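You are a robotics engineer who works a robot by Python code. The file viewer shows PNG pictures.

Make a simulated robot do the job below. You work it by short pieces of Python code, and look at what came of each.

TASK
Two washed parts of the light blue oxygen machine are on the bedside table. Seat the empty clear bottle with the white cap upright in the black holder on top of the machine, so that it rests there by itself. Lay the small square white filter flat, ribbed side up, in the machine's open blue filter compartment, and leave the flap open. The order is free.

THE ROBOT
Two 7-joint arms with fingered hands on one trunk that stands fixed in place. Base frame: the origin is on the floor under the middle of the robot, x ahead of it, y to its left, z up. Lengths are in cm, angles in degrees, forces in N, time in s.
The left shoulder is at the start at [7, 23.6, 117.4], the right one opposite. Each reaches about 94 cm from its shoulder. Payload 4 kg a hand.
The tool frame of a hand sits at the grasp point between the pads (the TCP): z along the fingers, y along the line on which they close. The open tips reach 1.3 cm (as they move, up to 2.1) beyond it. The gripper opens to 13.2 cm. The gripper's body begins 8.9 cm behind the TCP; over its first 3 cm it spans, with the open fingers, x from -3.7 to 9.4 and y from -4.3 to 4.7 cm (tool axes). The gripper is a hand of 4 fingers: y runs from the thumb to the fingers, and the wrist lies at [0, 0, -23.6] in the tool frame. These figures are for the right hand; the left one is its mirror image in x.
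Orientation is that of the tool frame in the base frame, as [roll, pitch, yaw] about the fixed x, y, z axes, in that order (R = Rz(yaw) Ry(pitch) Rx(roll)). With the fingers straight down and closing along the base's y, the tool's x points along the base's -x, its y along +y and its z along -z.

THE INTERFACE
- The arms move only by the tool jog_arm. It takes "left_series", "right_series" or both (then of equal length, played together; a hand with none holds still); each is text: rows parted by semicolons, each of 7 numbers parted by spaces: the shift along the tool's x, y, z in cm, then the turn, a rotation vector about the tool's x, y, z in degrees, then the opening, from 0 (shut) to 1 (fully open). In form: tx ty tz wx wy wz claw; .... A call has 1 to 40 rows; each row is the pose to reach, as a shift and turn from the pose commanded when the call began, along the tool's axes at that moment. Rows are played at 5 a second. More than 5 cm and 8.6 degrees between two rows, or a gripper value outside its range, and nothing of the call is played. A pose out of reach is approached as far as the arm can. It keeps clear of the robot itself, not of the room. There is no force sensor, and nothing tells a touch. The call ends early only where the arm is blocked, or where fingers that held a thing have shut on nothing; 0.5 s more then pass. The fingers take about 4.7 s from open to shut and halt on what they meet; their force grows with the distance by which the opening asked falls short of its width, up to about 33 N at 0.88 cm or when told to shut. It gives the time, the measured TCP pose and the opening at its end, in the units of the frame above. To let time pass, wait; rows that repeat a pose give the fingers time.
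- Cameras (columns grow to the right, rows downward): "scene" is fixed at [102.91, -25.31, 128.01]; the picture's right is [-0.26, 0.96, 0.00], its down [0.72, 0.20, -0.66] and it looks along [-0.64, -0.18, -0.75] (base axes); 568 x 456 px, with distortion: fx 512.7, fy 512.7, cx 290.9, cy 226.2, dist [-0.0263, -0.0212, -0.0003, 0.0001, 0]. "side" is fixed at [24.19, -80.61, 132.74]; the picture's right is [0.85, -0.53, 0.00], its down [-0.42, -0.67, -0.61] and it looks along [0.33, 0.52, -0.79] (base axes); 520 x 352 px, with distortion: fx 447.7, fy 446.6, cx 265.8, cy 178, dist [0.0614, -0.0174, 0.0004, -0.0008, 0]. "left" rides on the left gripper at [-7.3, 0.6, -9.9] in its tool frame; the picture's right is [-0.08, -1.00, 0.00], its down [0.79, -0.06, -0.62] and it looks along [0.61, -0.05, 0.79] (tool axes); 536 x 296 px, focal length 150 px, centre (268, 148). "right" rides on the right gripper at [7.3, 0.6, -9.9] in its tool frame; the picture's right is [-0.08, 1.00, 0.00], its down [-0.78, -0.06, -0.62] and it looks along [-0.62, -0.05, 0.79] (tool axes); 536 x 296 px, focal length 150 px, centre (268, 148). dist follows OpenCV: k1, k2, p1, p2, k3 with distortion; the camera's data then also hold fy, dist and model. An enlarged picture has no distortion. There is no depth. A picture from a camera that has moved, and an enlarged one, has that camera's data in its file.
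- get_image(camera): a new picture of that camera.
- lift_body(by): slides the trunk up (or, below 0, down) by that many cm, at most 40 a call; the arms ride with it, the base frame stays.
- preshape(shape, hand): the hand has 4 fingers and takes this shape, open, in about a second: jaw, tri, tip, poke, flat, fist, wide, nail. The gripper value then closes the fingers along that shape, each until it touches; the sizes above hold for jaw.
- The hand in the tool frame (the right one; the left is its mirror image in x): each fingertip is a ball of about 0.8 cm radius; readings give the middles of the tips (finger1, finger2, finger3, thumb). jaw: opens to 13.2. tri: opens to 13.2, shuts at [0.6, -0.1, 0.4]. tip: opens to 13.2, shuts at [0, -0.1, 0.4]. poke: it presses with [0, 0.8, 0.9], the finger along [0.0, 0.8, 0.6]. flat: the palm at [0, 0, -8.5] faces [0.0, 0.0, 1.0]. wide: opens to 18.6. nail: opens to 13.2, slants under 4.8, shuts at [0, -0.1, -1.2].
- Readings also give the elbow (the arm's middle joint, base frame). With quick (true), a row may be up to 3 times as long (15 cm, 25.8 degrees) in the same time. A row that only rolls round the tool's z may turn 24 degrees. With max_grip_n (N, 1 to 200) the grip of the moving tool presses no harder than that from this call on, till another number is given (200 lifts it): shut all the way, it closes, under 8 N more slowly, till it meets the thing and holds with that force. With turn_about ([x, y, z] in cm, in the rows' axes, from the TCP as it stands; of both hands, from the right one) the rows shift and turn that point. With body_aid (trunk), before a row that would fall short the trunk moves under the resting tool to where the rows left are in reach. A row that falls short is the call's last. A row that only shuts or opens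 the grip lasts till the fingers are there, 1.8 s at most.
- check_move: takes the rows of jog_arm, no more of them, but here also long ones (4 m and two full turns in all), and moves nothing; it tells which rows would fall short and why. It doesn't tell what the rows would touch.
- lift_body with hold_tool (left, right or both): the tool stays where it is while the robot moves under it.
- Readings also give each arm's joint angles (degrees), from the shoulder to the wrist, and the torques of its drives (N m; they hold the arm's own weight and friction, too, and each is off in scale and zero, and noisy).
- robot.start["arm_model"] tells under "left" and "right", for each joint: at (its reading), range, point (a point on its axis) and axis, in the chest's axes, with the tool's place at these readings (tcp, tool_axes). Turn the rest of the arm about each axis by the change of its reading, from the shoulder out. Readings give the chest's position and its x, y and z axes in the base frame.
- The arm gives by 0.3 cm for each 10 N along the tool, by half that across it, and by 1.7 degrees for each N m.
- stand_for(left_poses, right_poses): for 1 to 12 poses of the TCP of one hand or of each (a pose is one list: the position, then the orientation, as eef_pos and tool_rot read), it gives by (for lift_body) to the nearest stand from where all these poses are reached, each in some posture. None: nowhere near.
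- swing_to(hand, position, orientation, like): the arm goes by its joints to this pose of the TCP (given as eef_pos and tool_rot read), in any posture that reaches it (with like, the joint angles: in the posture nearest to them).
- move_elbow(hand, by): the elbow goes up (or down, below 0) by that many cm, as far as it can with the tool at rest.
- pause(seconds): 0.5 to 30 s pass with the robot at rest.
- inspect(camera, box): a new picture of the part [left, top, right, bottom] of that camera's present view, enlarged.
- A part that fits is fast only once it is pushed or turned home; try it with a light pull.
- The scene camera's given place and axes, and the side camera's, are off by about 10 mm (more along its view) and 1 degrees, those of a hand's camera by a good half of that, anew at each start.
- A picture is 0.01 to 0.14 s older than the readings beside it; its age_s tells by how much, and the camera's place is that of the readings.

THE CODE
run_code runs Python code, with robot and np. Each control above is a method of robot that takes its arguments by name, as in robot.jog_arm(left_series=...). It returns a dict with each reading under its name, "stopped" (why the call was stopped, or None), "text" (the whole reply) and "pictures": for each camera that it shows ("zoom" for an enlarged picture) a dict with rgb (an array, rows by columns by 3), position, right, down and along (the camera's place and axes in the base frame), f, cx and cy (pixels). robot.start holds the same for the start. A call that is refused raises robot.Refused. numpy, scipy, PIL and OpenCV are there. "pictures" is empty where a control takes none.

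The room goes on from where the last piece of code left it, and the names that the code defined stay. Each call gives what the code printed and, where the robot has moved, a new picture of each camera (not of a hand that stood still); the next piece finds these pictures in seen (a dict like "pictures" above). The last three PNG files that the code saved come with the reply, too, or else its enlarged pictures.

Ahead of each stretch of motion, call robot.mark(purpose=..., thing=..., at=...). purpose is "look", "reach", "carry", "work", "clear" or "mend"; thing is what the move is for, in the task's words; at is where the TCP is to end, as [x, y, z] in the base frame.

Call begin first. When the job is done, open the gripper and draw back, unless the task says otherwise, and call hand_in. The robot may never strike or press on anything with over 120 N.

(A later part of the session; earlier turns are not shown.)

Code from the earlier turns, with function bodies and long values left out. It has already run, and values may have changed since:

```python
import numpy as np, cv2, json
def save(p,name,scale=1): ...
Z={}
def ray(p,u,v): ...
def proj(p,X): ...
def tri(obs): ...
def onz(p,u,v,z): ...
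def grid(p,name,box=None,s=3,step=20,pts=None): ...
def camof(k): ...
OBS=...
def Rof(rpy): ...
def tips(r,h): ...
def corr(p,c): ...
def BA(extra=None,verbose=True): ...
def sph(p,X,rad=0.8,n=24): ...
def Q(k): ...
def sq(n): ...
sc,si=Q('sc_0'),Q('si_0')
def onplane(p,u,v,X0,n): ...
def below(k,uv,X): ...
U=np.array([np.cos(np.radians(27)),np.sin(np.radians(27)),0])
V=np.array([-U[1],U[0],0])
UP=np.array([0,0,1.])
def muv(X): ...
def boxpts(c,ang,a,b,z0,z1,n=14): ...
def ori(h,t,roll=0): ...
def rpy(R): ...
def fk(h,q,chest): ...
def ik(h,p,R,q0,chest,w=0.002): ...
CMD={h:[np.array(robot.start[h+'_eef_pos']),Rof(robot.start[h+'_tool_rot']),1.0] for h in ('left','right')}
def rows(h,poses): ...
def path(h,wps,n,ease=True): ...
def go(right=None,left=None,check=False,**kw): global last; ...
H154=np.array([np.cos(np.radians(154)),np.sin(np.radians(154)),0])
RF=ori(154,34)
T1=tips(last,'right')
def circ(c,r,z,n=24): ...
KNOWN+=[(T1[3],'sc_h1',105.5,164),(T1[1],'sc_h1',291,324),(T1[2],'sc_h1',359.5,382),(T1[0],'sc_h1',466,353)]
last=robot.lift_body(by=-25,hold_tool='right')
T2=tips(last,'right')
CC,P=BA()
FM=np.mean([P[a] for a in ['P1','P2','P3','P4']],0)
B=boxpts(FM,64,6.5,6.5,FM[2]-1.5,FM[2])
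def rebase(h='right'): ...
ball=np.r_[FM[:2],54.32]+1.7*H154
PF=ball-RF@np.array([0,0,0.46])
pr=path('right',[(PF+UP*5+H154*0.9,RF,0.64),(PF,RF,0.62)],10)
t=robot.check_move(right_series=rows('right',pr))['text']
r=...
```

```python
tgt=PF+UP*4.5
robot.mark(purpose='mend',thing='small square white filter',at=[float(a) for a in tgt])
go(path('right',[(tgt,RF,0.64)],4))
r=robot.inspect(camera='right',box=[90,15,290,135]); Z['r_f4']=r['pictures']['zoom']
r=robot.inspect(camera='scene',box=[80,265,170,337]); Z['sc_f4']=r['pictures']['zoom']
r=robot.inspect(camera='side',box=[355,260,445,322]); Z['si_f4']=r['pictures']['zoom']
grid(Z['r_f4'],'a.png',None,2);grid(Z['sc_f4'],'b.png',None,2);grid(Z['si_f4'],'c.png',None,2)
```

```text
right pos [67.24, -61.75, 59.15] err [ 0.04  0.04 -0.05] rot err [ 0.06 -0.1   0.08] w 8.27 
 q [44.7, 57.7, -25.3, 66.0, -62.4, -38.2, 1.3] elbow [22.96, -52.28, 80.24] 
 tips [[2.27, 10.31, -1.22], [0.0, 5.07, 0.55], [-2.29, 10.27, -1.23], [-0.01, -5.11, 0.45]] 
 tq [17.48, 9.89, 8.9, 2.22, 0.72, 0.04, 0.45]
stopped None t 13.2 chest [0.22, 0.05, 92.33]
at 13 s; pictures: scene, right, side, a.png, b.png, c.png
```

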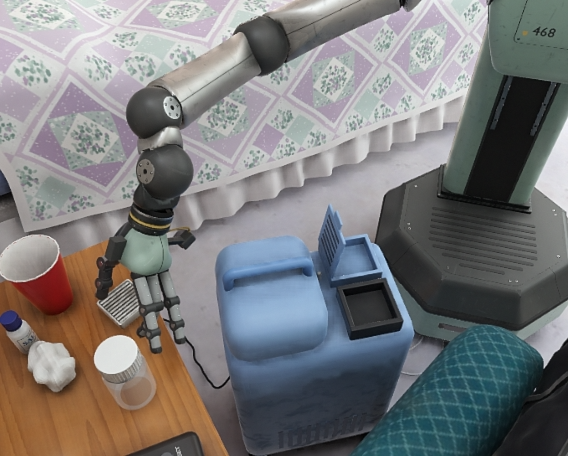

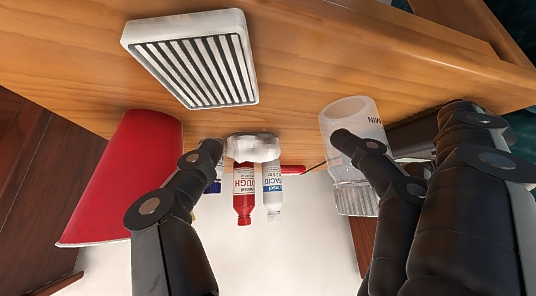

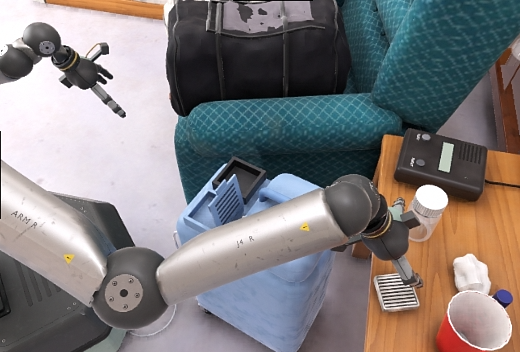

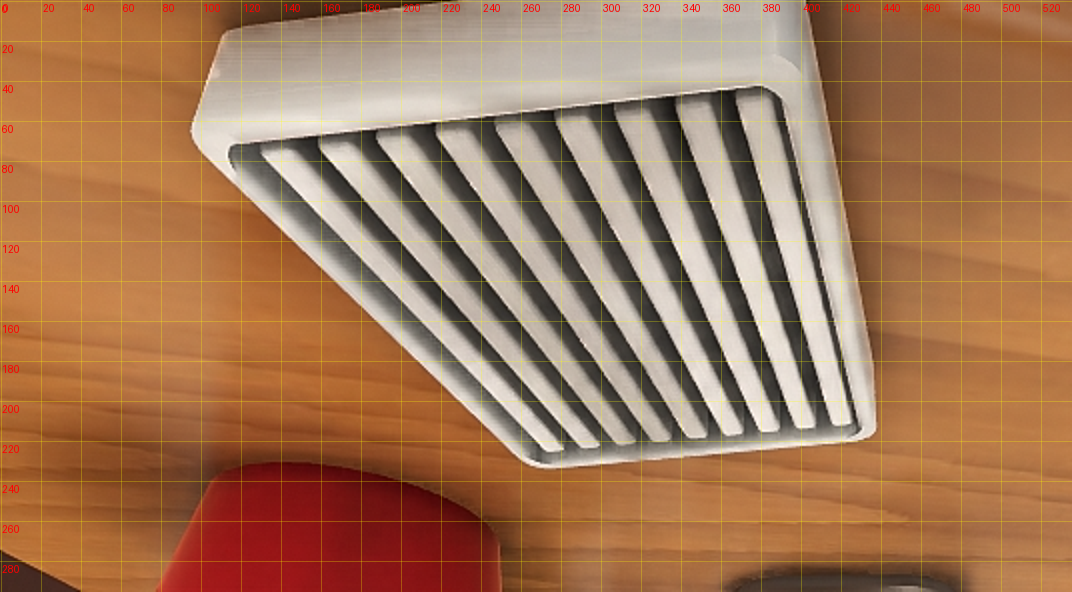

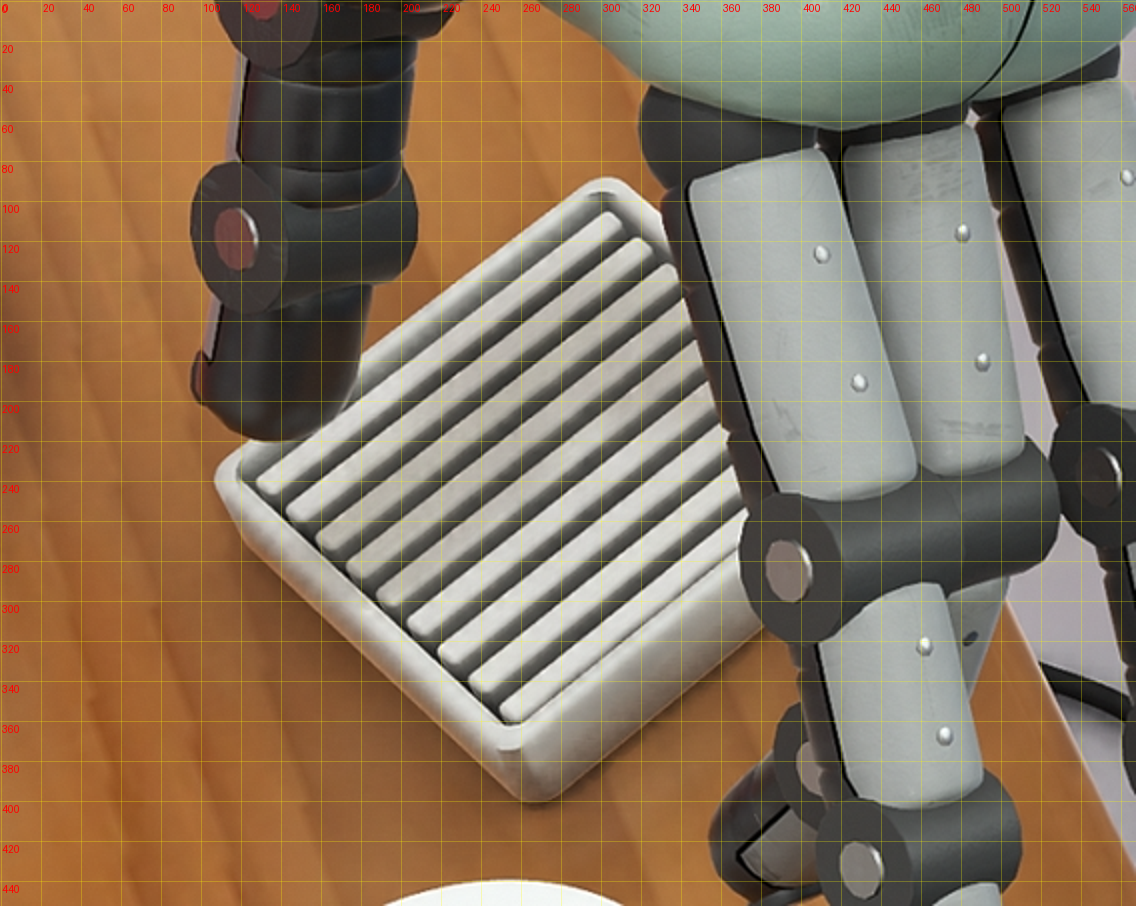

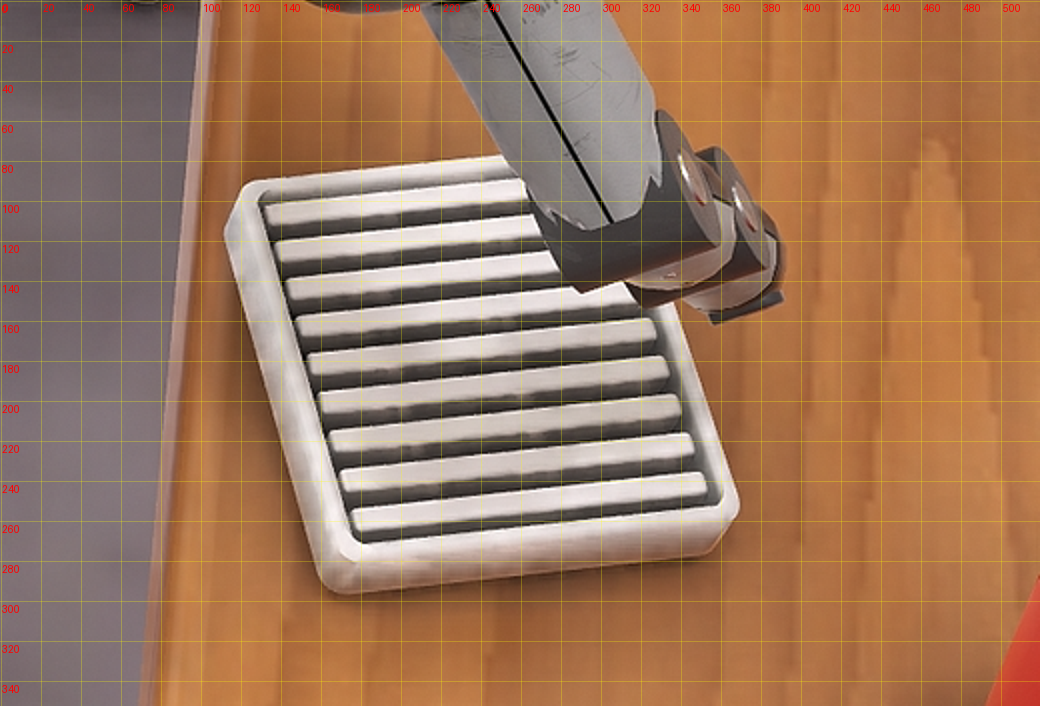

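```python
OBS['N1']=[('r_f4',113.5,73),('sc_f4',300,95),('si_f4',177,271.5)]
OBS['N2']=[('r_f4',388,44.5),('si_f4',129.5,96.5)]
OBS['N3']=[('r_f4',430,216),('sc_f4',254,363)]
OBS['N4']=[('r_f4',268,230),('sc_f4',117.5,235),('si_f4',361,252)]
def ex(P,Q):
    z=np.array([P[a][2] for a in ['P1','N1','N2','N3','N4']]);return (z-z.mean())/0.03
CC,P=BA(ex,verbose=False);print(CC)
N=['N1','N2','N3','N4'];sq(N);sq('ABCD');sq('EFGH');print(P['cap'],P['bot'])
for n in N: print(n,tri([(Q(k),u,v) for k,u,v in OBS[n]]))
FM=np.mean([P[a] for a in N],0);CM=np.mean([P[a] for a in 'ABCD'],0);HM=np.mean([P[a] for a in 'EFGH'],0)
ball=np.r_[FM[:2],54.3]+1.7*H154
PF=ball-RF@np.array([0,0,0.48]);print(PF)
cambox=np.array([[x,y,z] for x,z in [(9.4,-10.6),(7.9,-9),(6.2,-10.6),(7.9,-12.6)] for y in (-0.8,2.0)])
print(np.array([muv(PF+RF@c) for c in cambox]))
Zs=seen['side'];Zc=seen['scene']
pc=np.array(last['right_eef_pos'])
print('machine silhouette',[muv(onz(Q('si_0'),312,275,z)) for z in (52,55)],[muv(onz(Q('si_0'),295,284,z)) for z in (52,55)])
print('hump corner',muv(tri([(Q('sc_0'),222,252),(Q('si_0'),300,265)])[0]))
print('cup axis to thumb knuckle',np.linalg.norm((PF+RF@np.array([0,-6,-3]))[:2]-[65.48,-77.2]),'to body',np.linalg.norm((PF+RF@np.array([0,0,-11]))[:2]-[65.48,-77.2]))
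grid(Z['sc_0'],'a.png',[120,180,340,340],4,0,proj(Q('sc_0'),PF+cambox@RF.T))
grid(Z['r_0'],'b.png',[170,110,320,230],6,0,proj(Q('r_0'),PF+cambox@RF.T))
grid(Zc,'c.png',[120,180,340,340],4,0,proj(Q('sc_0'),pc+cambox@RF.T))
```

```text
{'scene': array([ 0.11, -0.07,  2.28, -0.1 ,  0.12,  0.47]), 'side': array([ 0.47,  0.16, -0.5 ,  0.14,  0.04, -0.01]), 'left': array([-0.11, -0.02,  0.49,  0.02, -0.43,  0.01]), 'right': array([-0.72, -0.27,  1.1 ,  0.18,  0.35,  0.71])}
['N1', 'N2', 'N3', 'N4'] centre [ 63.27 -64.8   54.58] [(np.float64(6.02), np.float64(63.8)), (np.float64(5.97), np.float64(-26.0)), (np.float64(6.02), np.float64(-116.0)), (np.float64(6.0), np.float64(154.0))]
ABCD centre [ 43.21 -30.37  53.1 ] [(np.float64(7.63), np.float64(27.3)), (np.float64(7.98), np.float64(-63.2)), (np.float64(7.62), np.float64(-153.3)), (np.float64(7.9), np.float64(116.9))]
EFGH centre [ 52.46 -25.35  53.38] [(np.float64(7.27), np.float64(27.4)), (np.float64(7.32), np.float64(-63.0)), (np.float64(7.25), np.float64(-153.0)), (np.float64(7.27), np.float64(117.2))]
[ 76.5  -56.53  64.56] [ 76.49 -56.53  52.95]
N1 (array([ 59.25, -66.2 ,  54.54]), [0.02, 0.02, 0.01])
N2 (array([ 61.94, -60.79,  54.52]), [0.01, 0.01])
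N3 (array([ 67.27, -63.38,  54.64]), [0.03, 0.03])
N4 (array([ 64.64, -68.82,  54.57]), [0.02, 0.03, 0.03])
[ 61.5  -63.93  54.7 ]
[[ -7.83 -27.74  58.23]
 [ -5.59 -26.05  58.23]
 [ -6.54 -29.44  57.74]
 [ -4.31 -27.76  57.74]
 [ -6.23 -29.85  60.02]
 [ -4.   -28.17  60.02]
 [ -7.76 -27.84  60.73]
 [ -5.52 -26.15  60.73]]
machine silhouette [array([ -1.9 , -24.68,  52.  ]), array([ -3.31, -25.13,  55.  ])] [array([ -5.26, -22.72,  52.  ]), array([ -6.54, -23.24,  55.  ])]
hump corner [ -3.26 -22.48  56.3 ]
cup axis to thumb knuckle 11.83134429545717 to body 18.579219944584082
at 13 s; pictures: a.png, b.png, c.png
```

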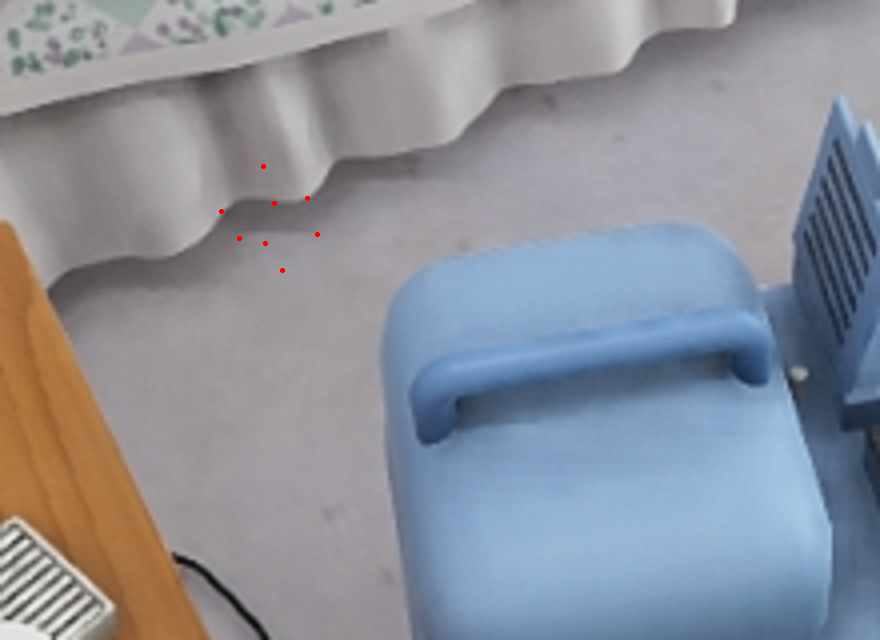

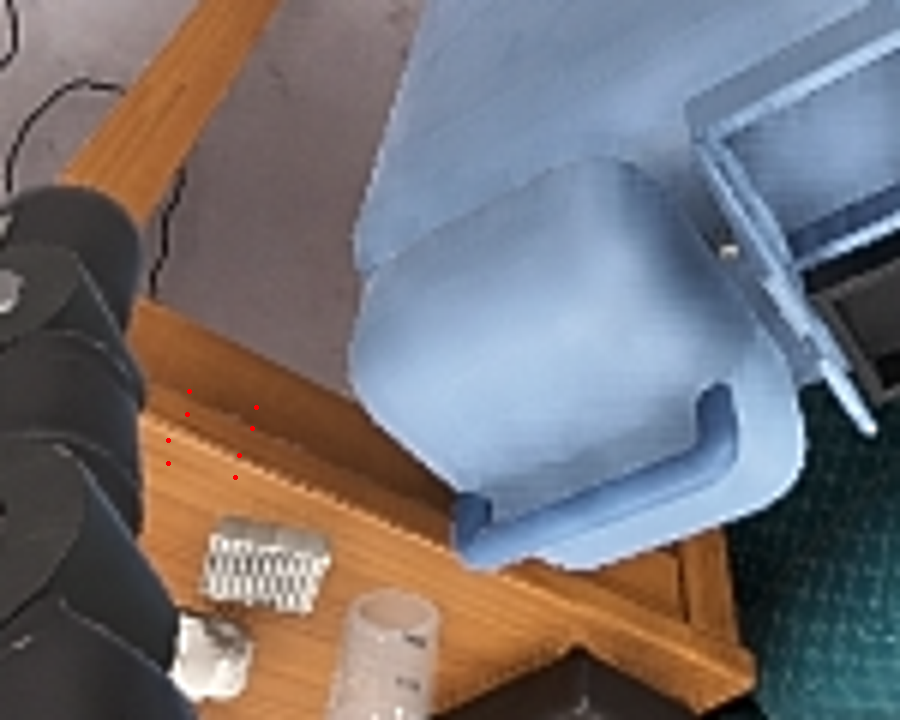

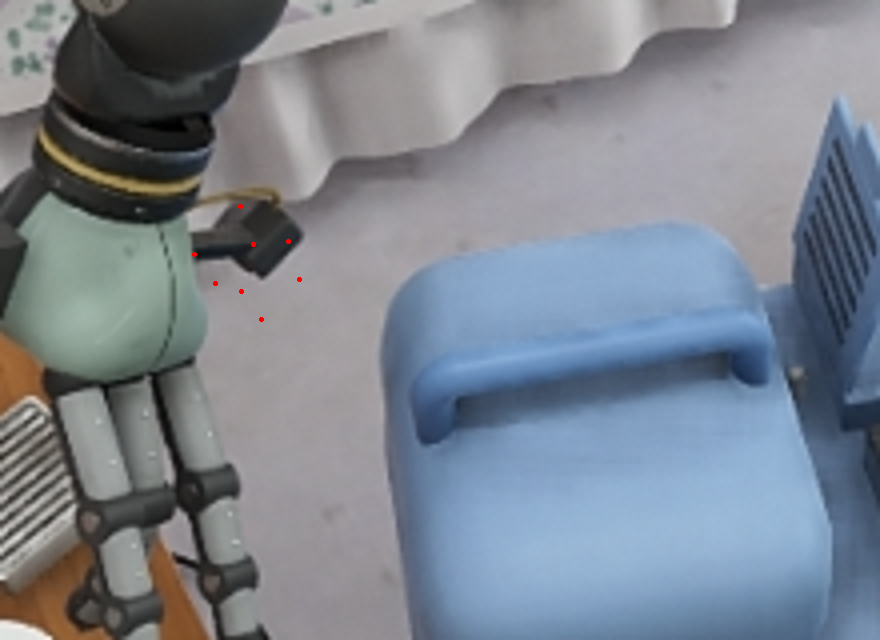

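```python
ball=np.r_[FM[:2],54.24]+2.05*H154
PF=ball-RF@np.array([0,0,0.49]);print(PF)
robot.mark(purpose='reach',thing='small square white filter',at=[float(a) for a in PF])
go(path('right',[(PF+UP*2.4,RF,0.62)],5))
B=boxpts(FM,64,6.5,6.5,FM[2]-1.5,FM[2])
r=robot.inspect(camera='right',box=[185,75,365,185]); Z['r_f5']=r['pictures']['zoom']
grid(Z['r_f5'],'a.png',None,2,0,proj(Q('r_f5'),B))
```

```text
[ 61.18 -63.78  54.65]
right pos [61.12, -63.55, 56.99] err [-0.06  0.23 -0.06] rot err [0.16 0.2  0.08] w 8.22 
 q [29.6, 67.2, -21.2, 77.3, -59.0, -31.3, 7.6] elbow [16.78, -55.11, 81.58] 
 tips [[2.27, 10.31, -1.22], [0.03, 4.96, 0.42], [-2.29, 10.27, -1.23], [-0.01, -5.11, 0.45]] 
 tq [13.9, 14.61, 10.47, 1.61, 0.93, 0.15, 0.45]
stopped None t 14.7 chest [0.2, 0.04, 92.34]
at 15 s; pictures: scene, right, side, a.png
```

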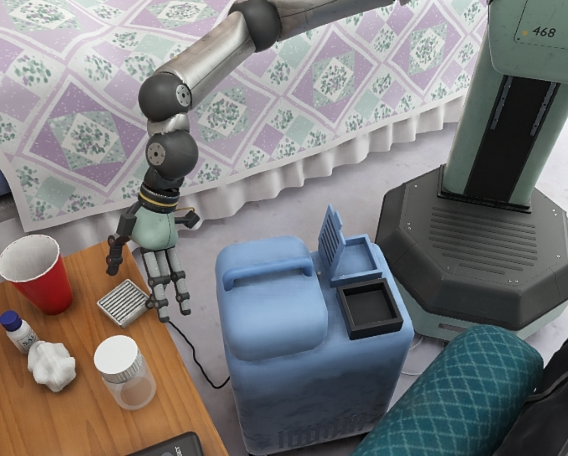

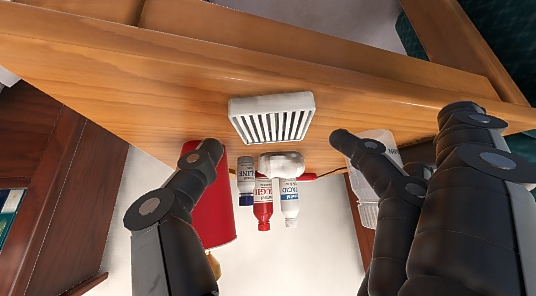

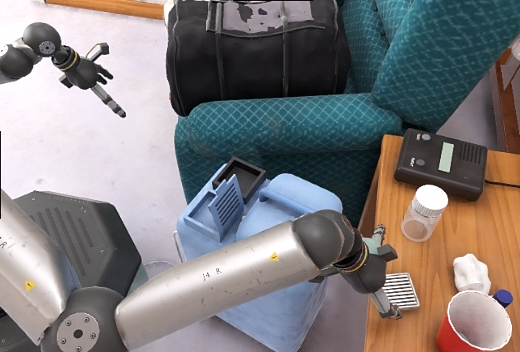

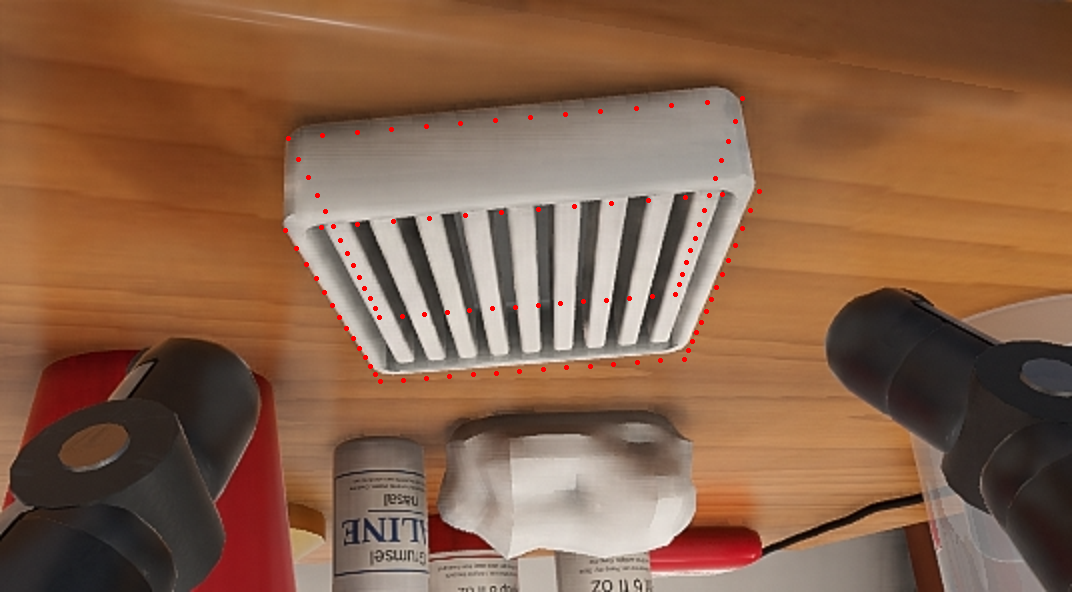

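```python
go(path('right',[(PF+[0,-0.1,-0.02],RF,0.58)],4))
T6=tips(last,'right');print(T6)
r=robot.inspect(camera='right',box=[195,95,355,185]); Z['r_f6']=r['pictures']['zoom']
grid(Z['r_f6'],'a.png',None,2,0,list(proj(Q('r_f6'),B))+sph(Q('r_f6'),T6[[1,3]]))
r=robot.inspect(camera='scene',box=[85,265,175,337]); Z['sc_f6']=r['pictures']['zoom']
r=robot.inspect(camera='side',box=[350,270,440,332]); Z['si_f6']=r['pictures']['zoom']
save(Z['sc_f6'],'b.png',1.5);save(Z['si_f6'],'c.png',1.5)
```

```text
right pos [61.27, -63.85, 54.45] err [ 0.09  0.03 -0.18] rot err [0.16 0.2  0.08] w 7.56 
 q [27.8, 66.2, -22.2, 75.8, -55.1, -30.7, 5.5] elbow [16.52, -54.8, 80.64] 
 tips [[2.3, 10.02, -1.06], [0.01, 4.52, 0.47], [-2.29, 10.11, -1.1], [0.05, -4.78, 0.42]] 
 tq [13.41, 14.91, 10.04, 1.84, 0.89, 0.06, 0.46]
stopped None t 15.8 chest [0.2, 0.03, 92.34]
[[ 63.44 -53.75  54.04]
 [ 63.49 -59.9   54.05]
 [ 66.89 -55.34  56.62]
 [ 59.34 -68.23  54.08]]
at 16 s; pictures: scene, right, side, a.png, b.png, c.png
```

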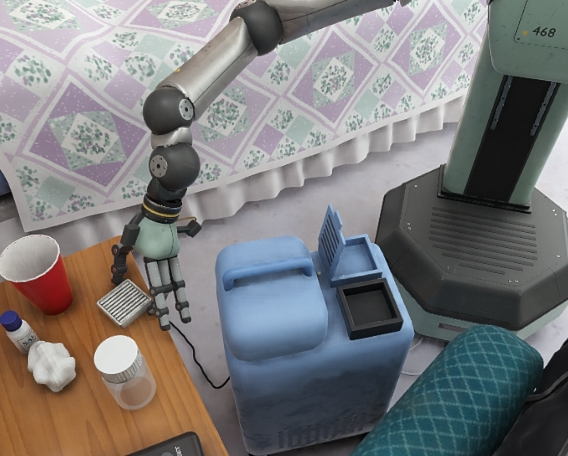

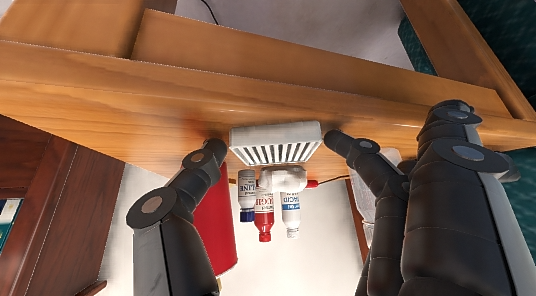

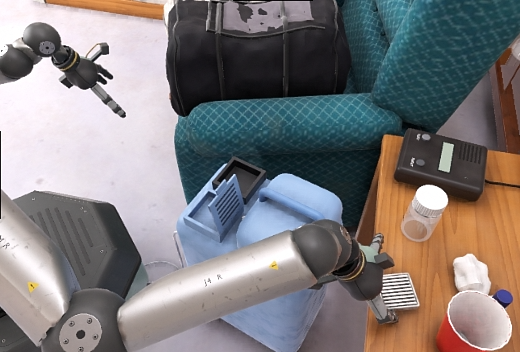

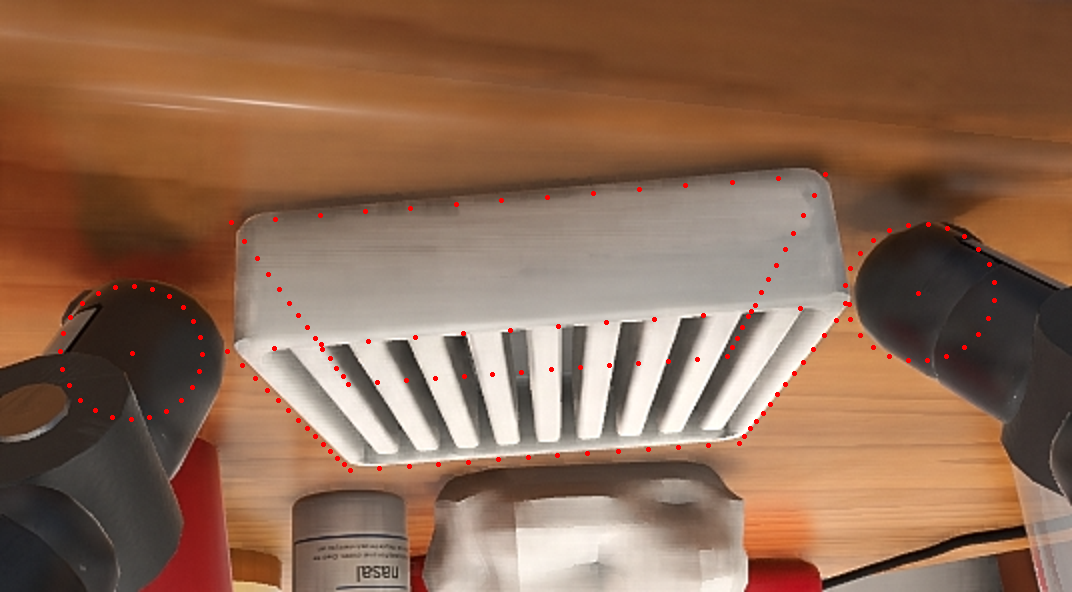

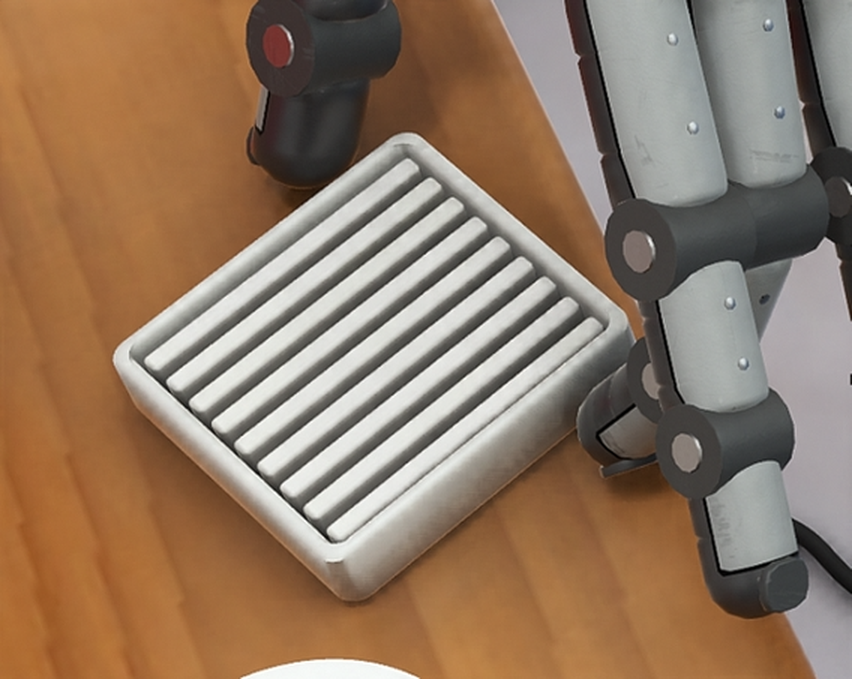

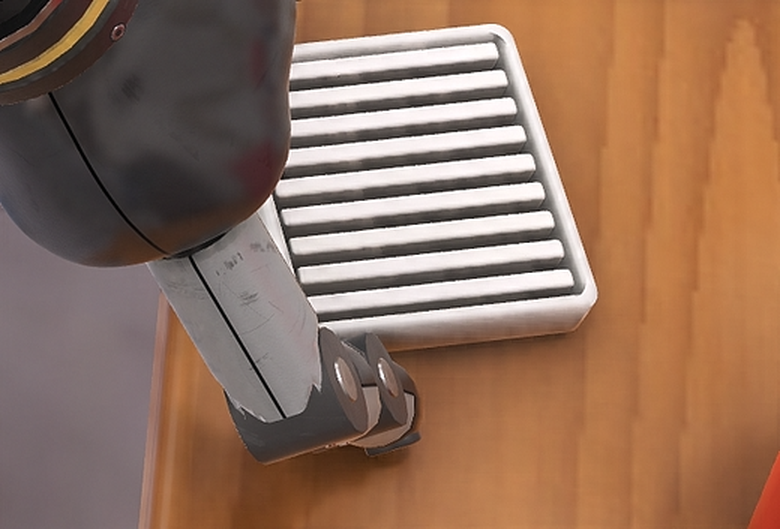

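```python
pg=CMD['right'][0].copy()
go([(pg,RF,0.0)],max_grip_n=12)
Tg=tips(last,'right');print(Tg)
Rg=Rof(last['right_tool_rot']);Pg=np.array(last['right_eef_pos'])
if 5.9<last['right_width']<6.9:
    robot.mark(purpose='carry',thing='small square white filter',at=[float(a) for a in CM+V*2+UP*1.5])
    go(path('right',[(pg+UP*4,RF,0.0)],5)) if False else go([(pg+UP*z,RF,0.0) for z in (0.5,1.3,2.4,3.5,4.2)])
    Bt=(B-Pg)@Rg
    def held(): return np.array(last['right_eef_pos'])+Bt@Rof(last['right_tool_rot']).T
    r=robot.inspect(camera='right',box=[195,95,355,185]); Z['r_f7']=r['pictures']['zoom']
    grid(Z['r_f7'],'a.png',None,2,0,proj(Q('r_f7'),held()))
    r=robot.inspect(camera='scene',box=[75,255,165,327]); Z['sc_f7']=r['pictures']['zoom']
    grid(Z['sc_f7'],'b.png',None,2,0,proj(Q('sc_f7'),held()))
```

```text
right pos [61.25, -63.86, 54.48] err [ 0.07  0.02 -0.15] rot err [ 0.1 -0.   0. ] w 6.02 
 q [27.8, 66.2, -22.2, 75.8, -55.1, -30.7, 5.5] elbow [16.56, -54.97, 80.22] 
 tips [[2.32, 9.23, -0.3], [0.02, 3.77, 0.54], [-2.37, 9.38, -0.4], [0.03, -4.13, 0.43]] 
 tq [14.12, 14.47, 10.21, 1.18, 0.86, 0.1, 0.43]
stopped None t 17.3 chest [0.19, 0.04, 92.34]
[[ 63.42 -54.65  53.42]
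 [ 63.16 -60.6   54.02]
 [ 66.94 -56.2   56.12]
 [ 59.63 -67.67  54.11]]
right pos [61.32, -63.78, 58.76] err [ 0.14  0.1  -0.07] rot err [ 0.1 -0.   0. ] w 6.0 
 q [31.3, 67.7, -20.6, 77.7, -61.8, -31.5, 8.6] elbow [16.84, -55.15, 81.59] 
 tips [[2.33, 8.03, 0.27], [0.02, 3.77, 0.54], [-2.32, 7.77, 0.44], [0.03, -4.13, 0.43]] 
 tq [14.46, 13.69, 10.06, 1.18, 0.77, -0.04, 0.42]
stopped None t 18.6 chest [0.19, 0.04, 92.34]
at 19 s; pictures: scene, right, side, a.png, b.png
```

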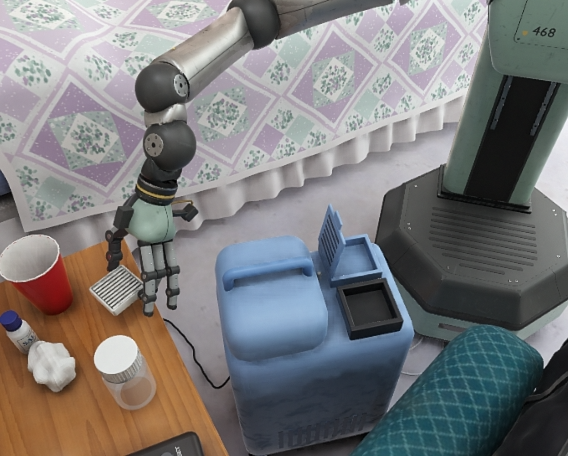

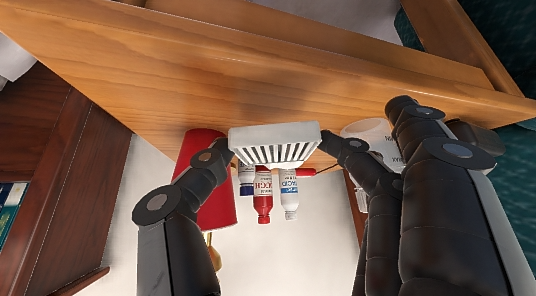

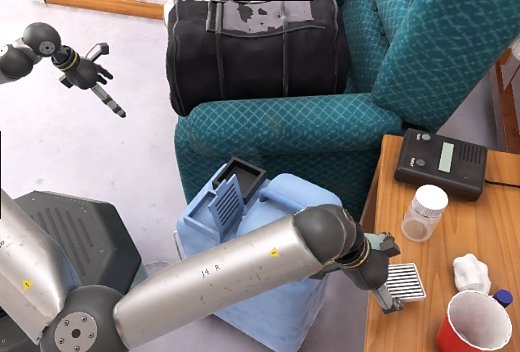

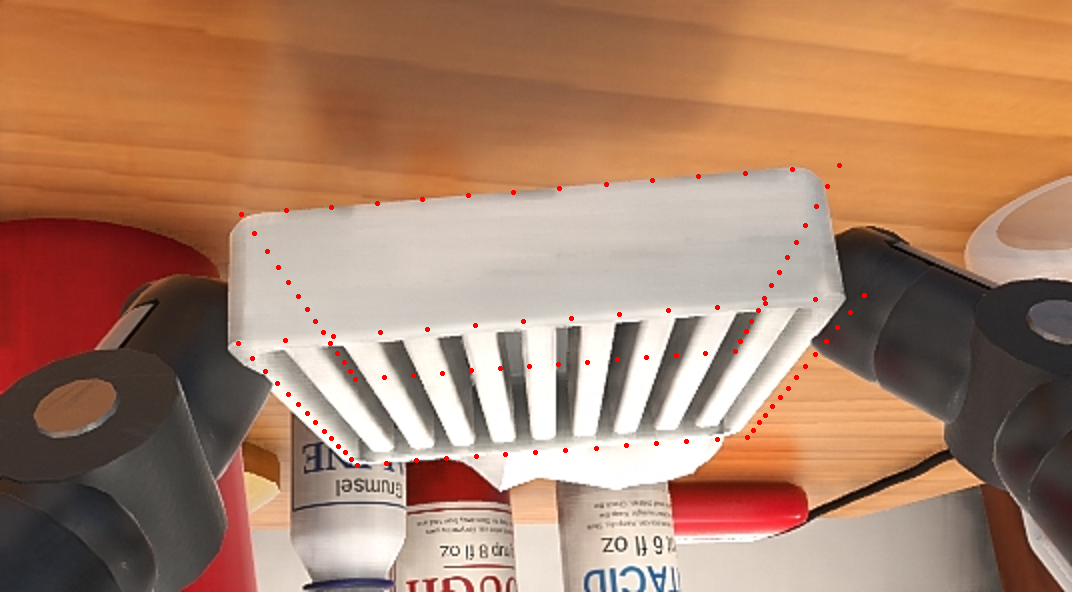

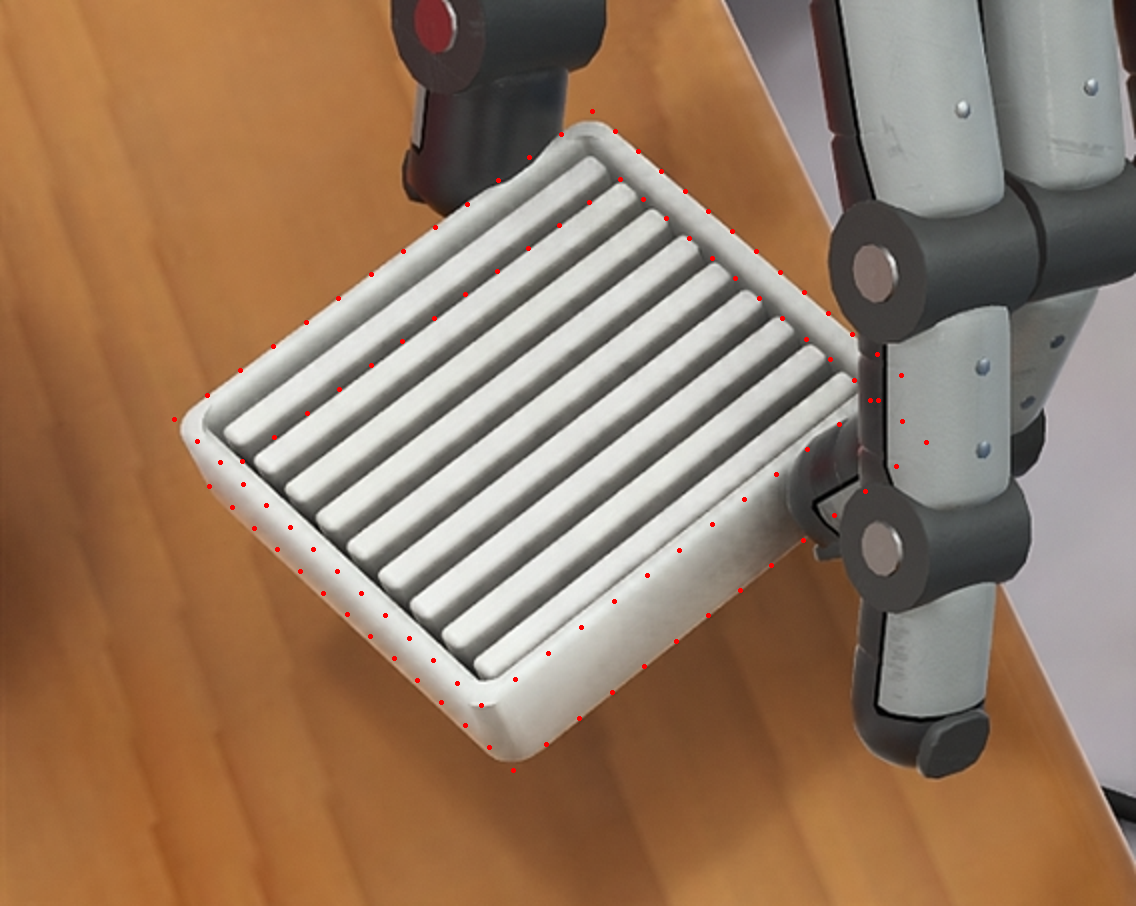

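```python
Bt=Bt+np.array([0,-0.14,0])
FT=((np.r_[FM[:2],FM[2]-0.78]-Pg)@Rg)+[0,-0.14,0];print('filter centre in tool',FT)
def W(u,v,z): return np.r_[(CM+u*U+v*V)[:2],z]
RP=ori(117,16)
def show(p,R):
    X=np.array([muv(x) for x in p+Bt@R.T]);print('filter u',X[:,0].min().round(2),X[:,0].max().round(2),'v',X[:,1].min().round(2),X[:,1].max().round(2),'z',X[:,2].min().round(2),X[:,2].max().round(2),'lowest',X[X[:,2].argmin()])
    print(np.array([muv(x) for x in p+np.array(last['right_fingertips'])@R.T]))
PP=W(0.1,1.85,54.65);show(PP,RP)
flap=np.array([W(u,-4.5+(z-53.3)*0.157,z) for u in np.linspace(-4.6,4.6,15) for z in np.linspace(53.3,63,15)]+[W(u,-2.78,z) for u in np.linspace(-1.6,1.6,6) for z in (63.6,64.4)])
handle=np.array([W(5.1,v,61) for v in np.linspace(-23,-9,15)])
from scipy.spatial.distance import cdist
pr=path('right',[(W(0.8,-33,66),ori(151,34),0),(W(0.5,-18,70),ori(137,32),0),(W(0.2,-2,70),ori(122,28),0),(W(0.1,5,66.5),ori(117,22),0),(W(0.1,4.2,61.5),ori(117,18),0),(W(0.1,2.6,58.2),RP,0)],26)
for p,R,g in pr:
    X=p+Bt@R.T;F=p+np.array(last['right_fingertips'])@R.T
    print(muv(p),cdist(X,flap).min().round(1),cdist(F,flap).min().round(1),cdist(np.r_[X,F],handle).min().round(1))
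go(pr,check=True)
```

```text
filter centre in tool [-1.47 -0.09  1.81]
filter u -3.25 3.26 v -3.39 3.26 z 51.62 55.07 lowest [-3.24 -2.93 51.62]
[[ 8.13  4.02 53.75]
 [ 3.87  1.72 54.13]
 [ 7.87 -0.5  54.87]
 [-4.03  1.76 54.23]]
[  0.81 -37.62  59.74] 30.8 27.4 8.9
[  0.81 -37.05  60.92] 30.5 27.0 8.1
[  0.82 -36.3   62.29] 29.9 26.5 7.2
[  0.81 -35.33  63.75] 29.2 25.9 6.4
[  0.81 -34.13  65.14] 28.3 25.0 5.9
[  0.8  -32.65  66.2 ] 27.0 23.8 5.4
[  0.77 -30.78  67.13] 25.4 22.2 5.2
[  0.73 -28.46  68.04] 23.3 20.3 5.8
[  0.67 -25.78  68.87] 20.9 18.2 6.6
[  0.6  -22.85  69.53] 18.2 15.9 7.1
[  0.54 -19.82  69.93] 15.5 13.6 7.4
[  0.48 -16.86  70.  ] 12.9 11.4 7.4
[  0.42 -13.85  70.  ] 10.2 9.3 7.3
[  0.36 -10.8   70.  ] 7.7 7.6 7.3
[ 0.3  -7.79 70.  ] 5.6 6.6 7.3
[ 0.25 -4.9  70.  ] 4.4 6.0 7.2
[ 0.2 -2.2 70. ] 4.4 5.7 7.4
[ 0.16  0.72 69.52] 3.5 6.1 8.1
[ 0.12  3.51 68.28] 1.9 7.4 9.1
[ 0.1   4.94 66.82] 2.6 7.8 9.7
[ 0.1   4.89 65.13] 2.3 6.9 9.2
[ 0.1   4.55 63.07] 2.4 6.1 8.5
[ 0.1   4.16 61.34] 2.3 5.9 8.2
[ 0.1   3.65 60.03] 2.0 5.7 8.0
[ 0.1   3.09 58.98] 1.7 5.4 7.9
[ 0.1  2.6 58.2] 1.3 5.1 7.9
every row is in reach
right fingertips at the last pose, as now bent (base frame): [[48.3, -22.4, 57.3], [45.5, -26.4, 57.7], [50.2, -26.5, 58.5], [38.6, -29.9, 57.8]]
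at 19 s; pictures: scene, side
```

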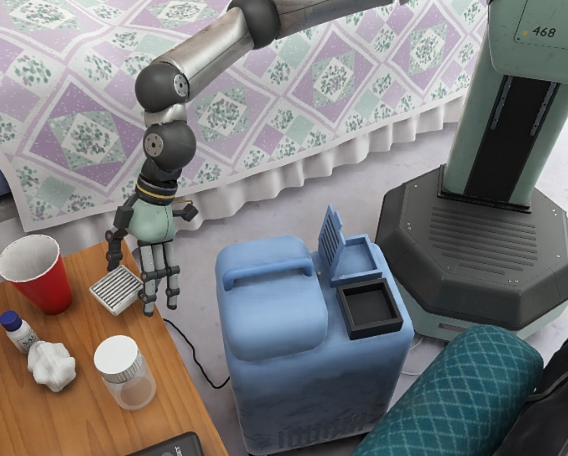

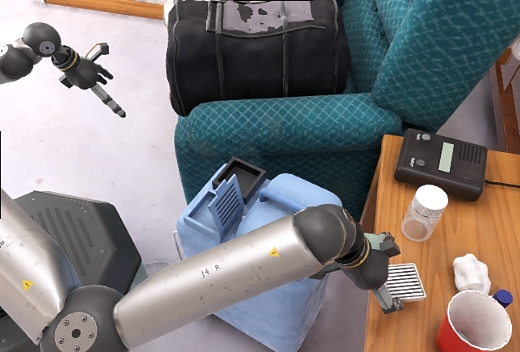

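```python
pr=path('right',[(W(0.8,-33,66),ori(151,34),0),(W(0.5,-18,70.5),ori(137,32),0),(W(0.2,-1,71),ori(122,29),0),(W(0.1,6,67),ori(117,23),0),(W(0.1,4.2,60),RP,0)],26)
t=robot.check_move(right_series=rows('right',pr))['text'];print(t)
if 'short' not in t:
    robot.mark(purpose='carry',thing='small square white filter',at=[float(a) for a in PP])
    go(pr)
    comp=np.array([P[a] for a in 'ABCDEFGH'])
    def views(tag,rbox=[170,50,400,190]):
        for c,box,fn in (('right',rbox,'a.png'),('scene',[305,195,425,291],'b.png'),('side',[170,165,270,245],'c.png')):
            k={'right':'r','scene':'sc','side':'si'}[c]+'_'+tag
            Z[k]=robot.inspect(camera=c,box=box)['pictures']['zoom']
            grid(Z[k],fn,None,2,0,proj(Q(k),np.r_[held()[::3],comp]))
    views('p1')
```

```text
every row is in reach
right fingertips at the last pose, as now bent (base frame): [[47.6, -21.0, 59.1], [44.8, -25.0, 59.5], [49.4, -25.1, 60.3], [37.8, -28.5, 59.6]]
right pos [41.46, -26.54, 60.03] err [0.07 0.04 0.03] rot err [0.25 0.2  0.19] w 7.35 
 q [121.3, 35.7, -133.5, 133.0, -70.1, -4.1, 151.9] elbow [33.41, -42.15, 106.12] 
 tips [[2.31, 7.73, 0.42], [0.02, 3.77, 0.54], [-2.32, 7.77, 0.44], [0.03, -4.13, 0.43]] 
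 tq [16.13, -4.36, 7.63, -2.47, -0.76, -0.17, 0.46]
stopped None t 24.7 chest [0.21, 0.01, 92.4]
at 25 s; pictures: scene, right, side, a.png, b.png, c.png
```

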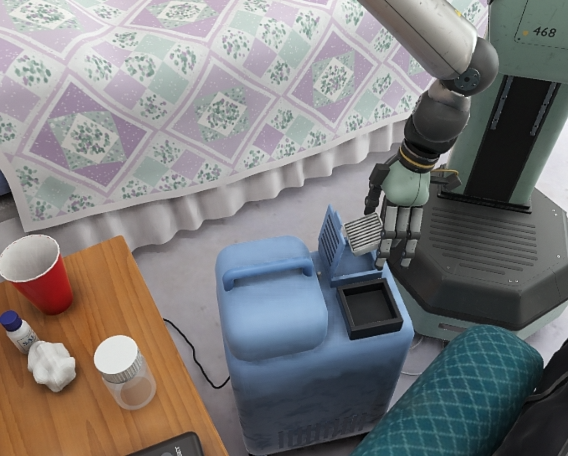

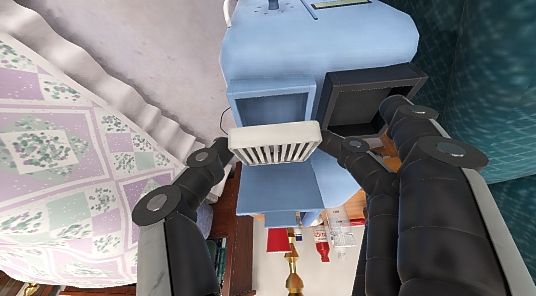

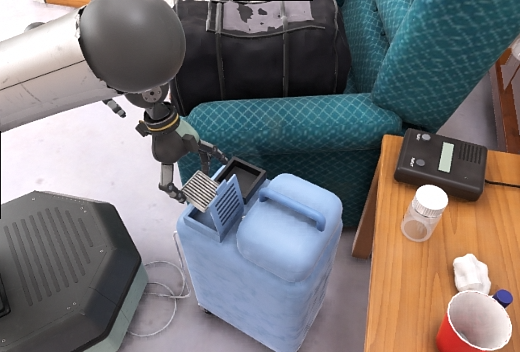

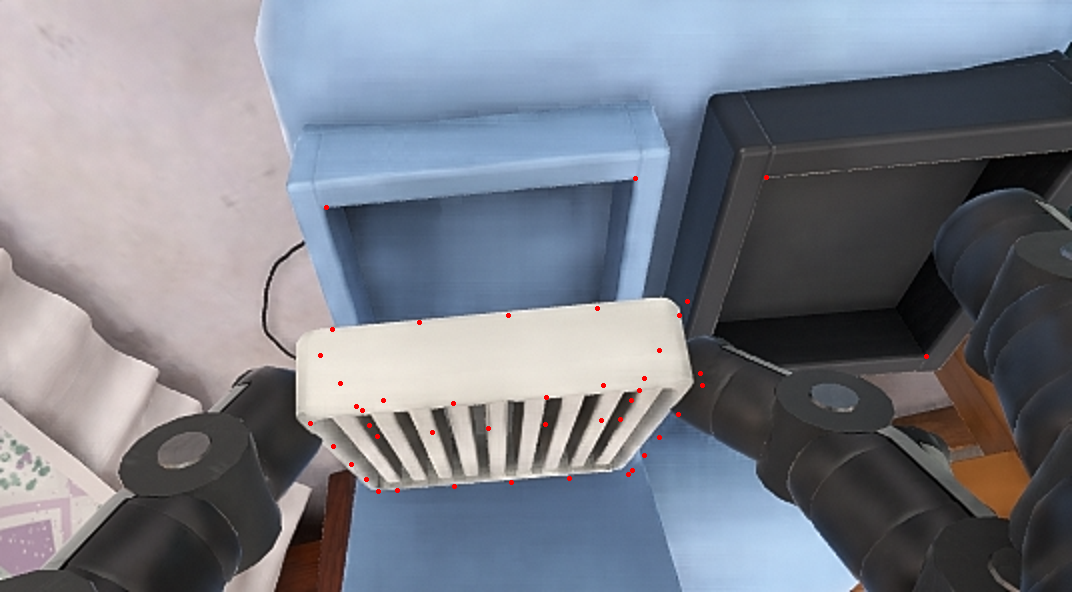

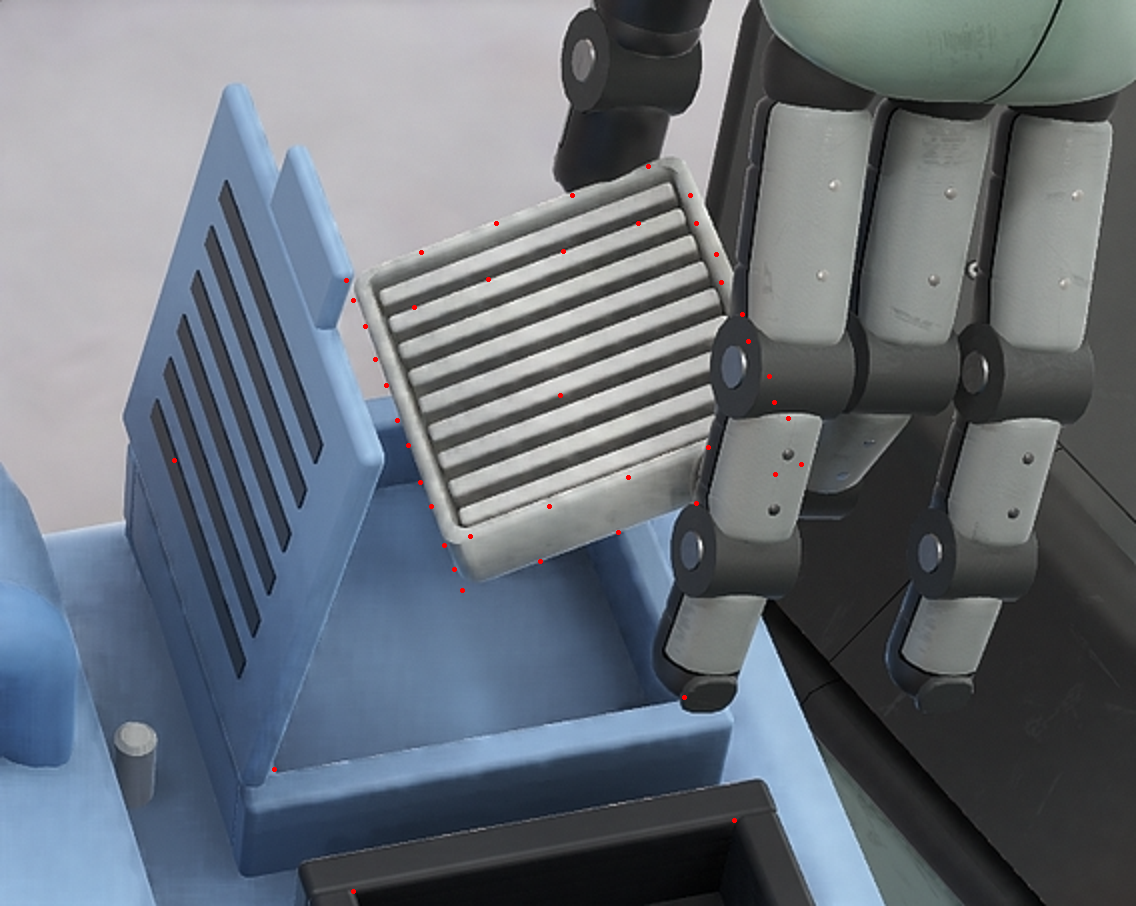

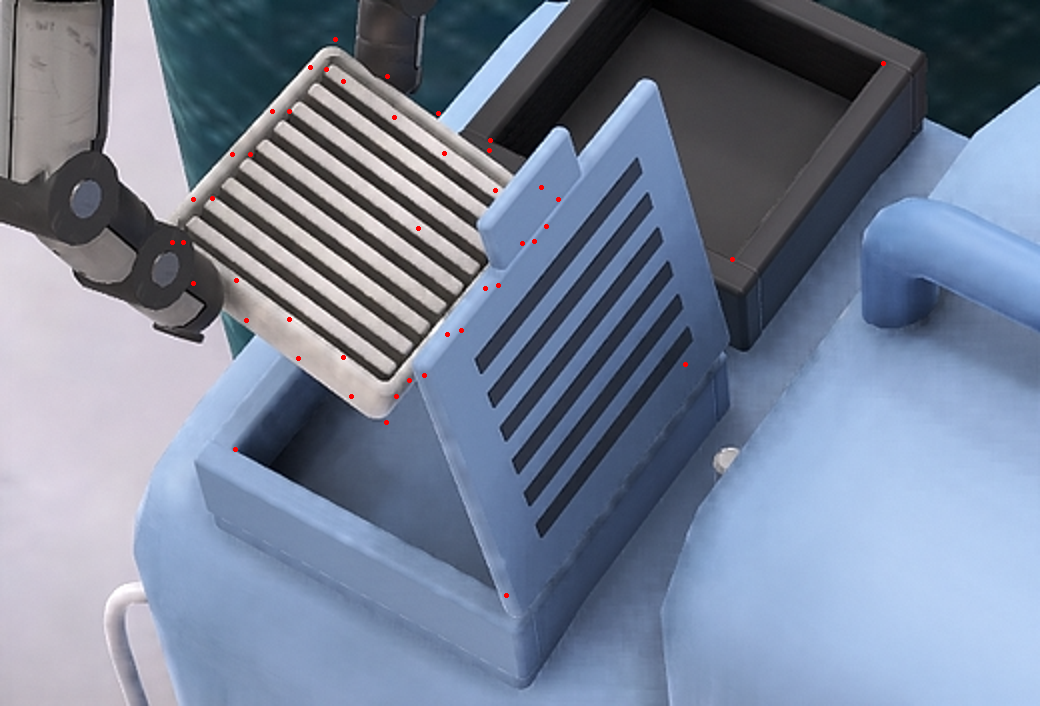

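```python
PP=W(0.1,1.62,54.62)
pr=path('right',[(W(0.1,2.3,57.3),RP,0),(W(0.1,1.75,55.7),RP,0)],7)
pr+=[(W(0.1,1.75-0.13*s,55.7-0.75*s),RP,0.37*min(1,s*1.3)) for s in np.linspace(1/6,1,6)]
go(pr)
show(np.array(last['right_eef_pos']),Rof(last['right_tool_rot']))
views('p2',[170,70,440,200])
```

```text
right pos [42.63, -28.78, 55.07] err [0.07 0.1  0.12] rot err [0.05 0.3  0.19] w 7.35 
 q [112.8, 39.6, -134.4, 127.4, -69.2, -12.1, 145.0] elbow [33.61, -44.05, 101.13] 
 tips [[2.25, 7.93, 0.39], [0.02, 3.77, 0.54], [-2.32, 7.77, 0.44], [0.03, -4.13, 0.43]] 
 tq [16.6, -3.86, 7.23, -1.46, -0.43, -0.08, 0.34]
stopped None t 27.5 chest [0.2, 0.03, 92.35]
filter u -3.15 3.37 v -3.56 3.1 z 52.02 55.49 lowest [-3.15 -3.07 52.02]
[[ 8.15  3.71 54.09]
 [ 3.98  1.54 54.54]
 [ 7.97 -0.7  55.27]
 [-3.92  1.6  54.65]]
at 28 s; pictures: scene, right, side, a.png, b.png, c.png
```

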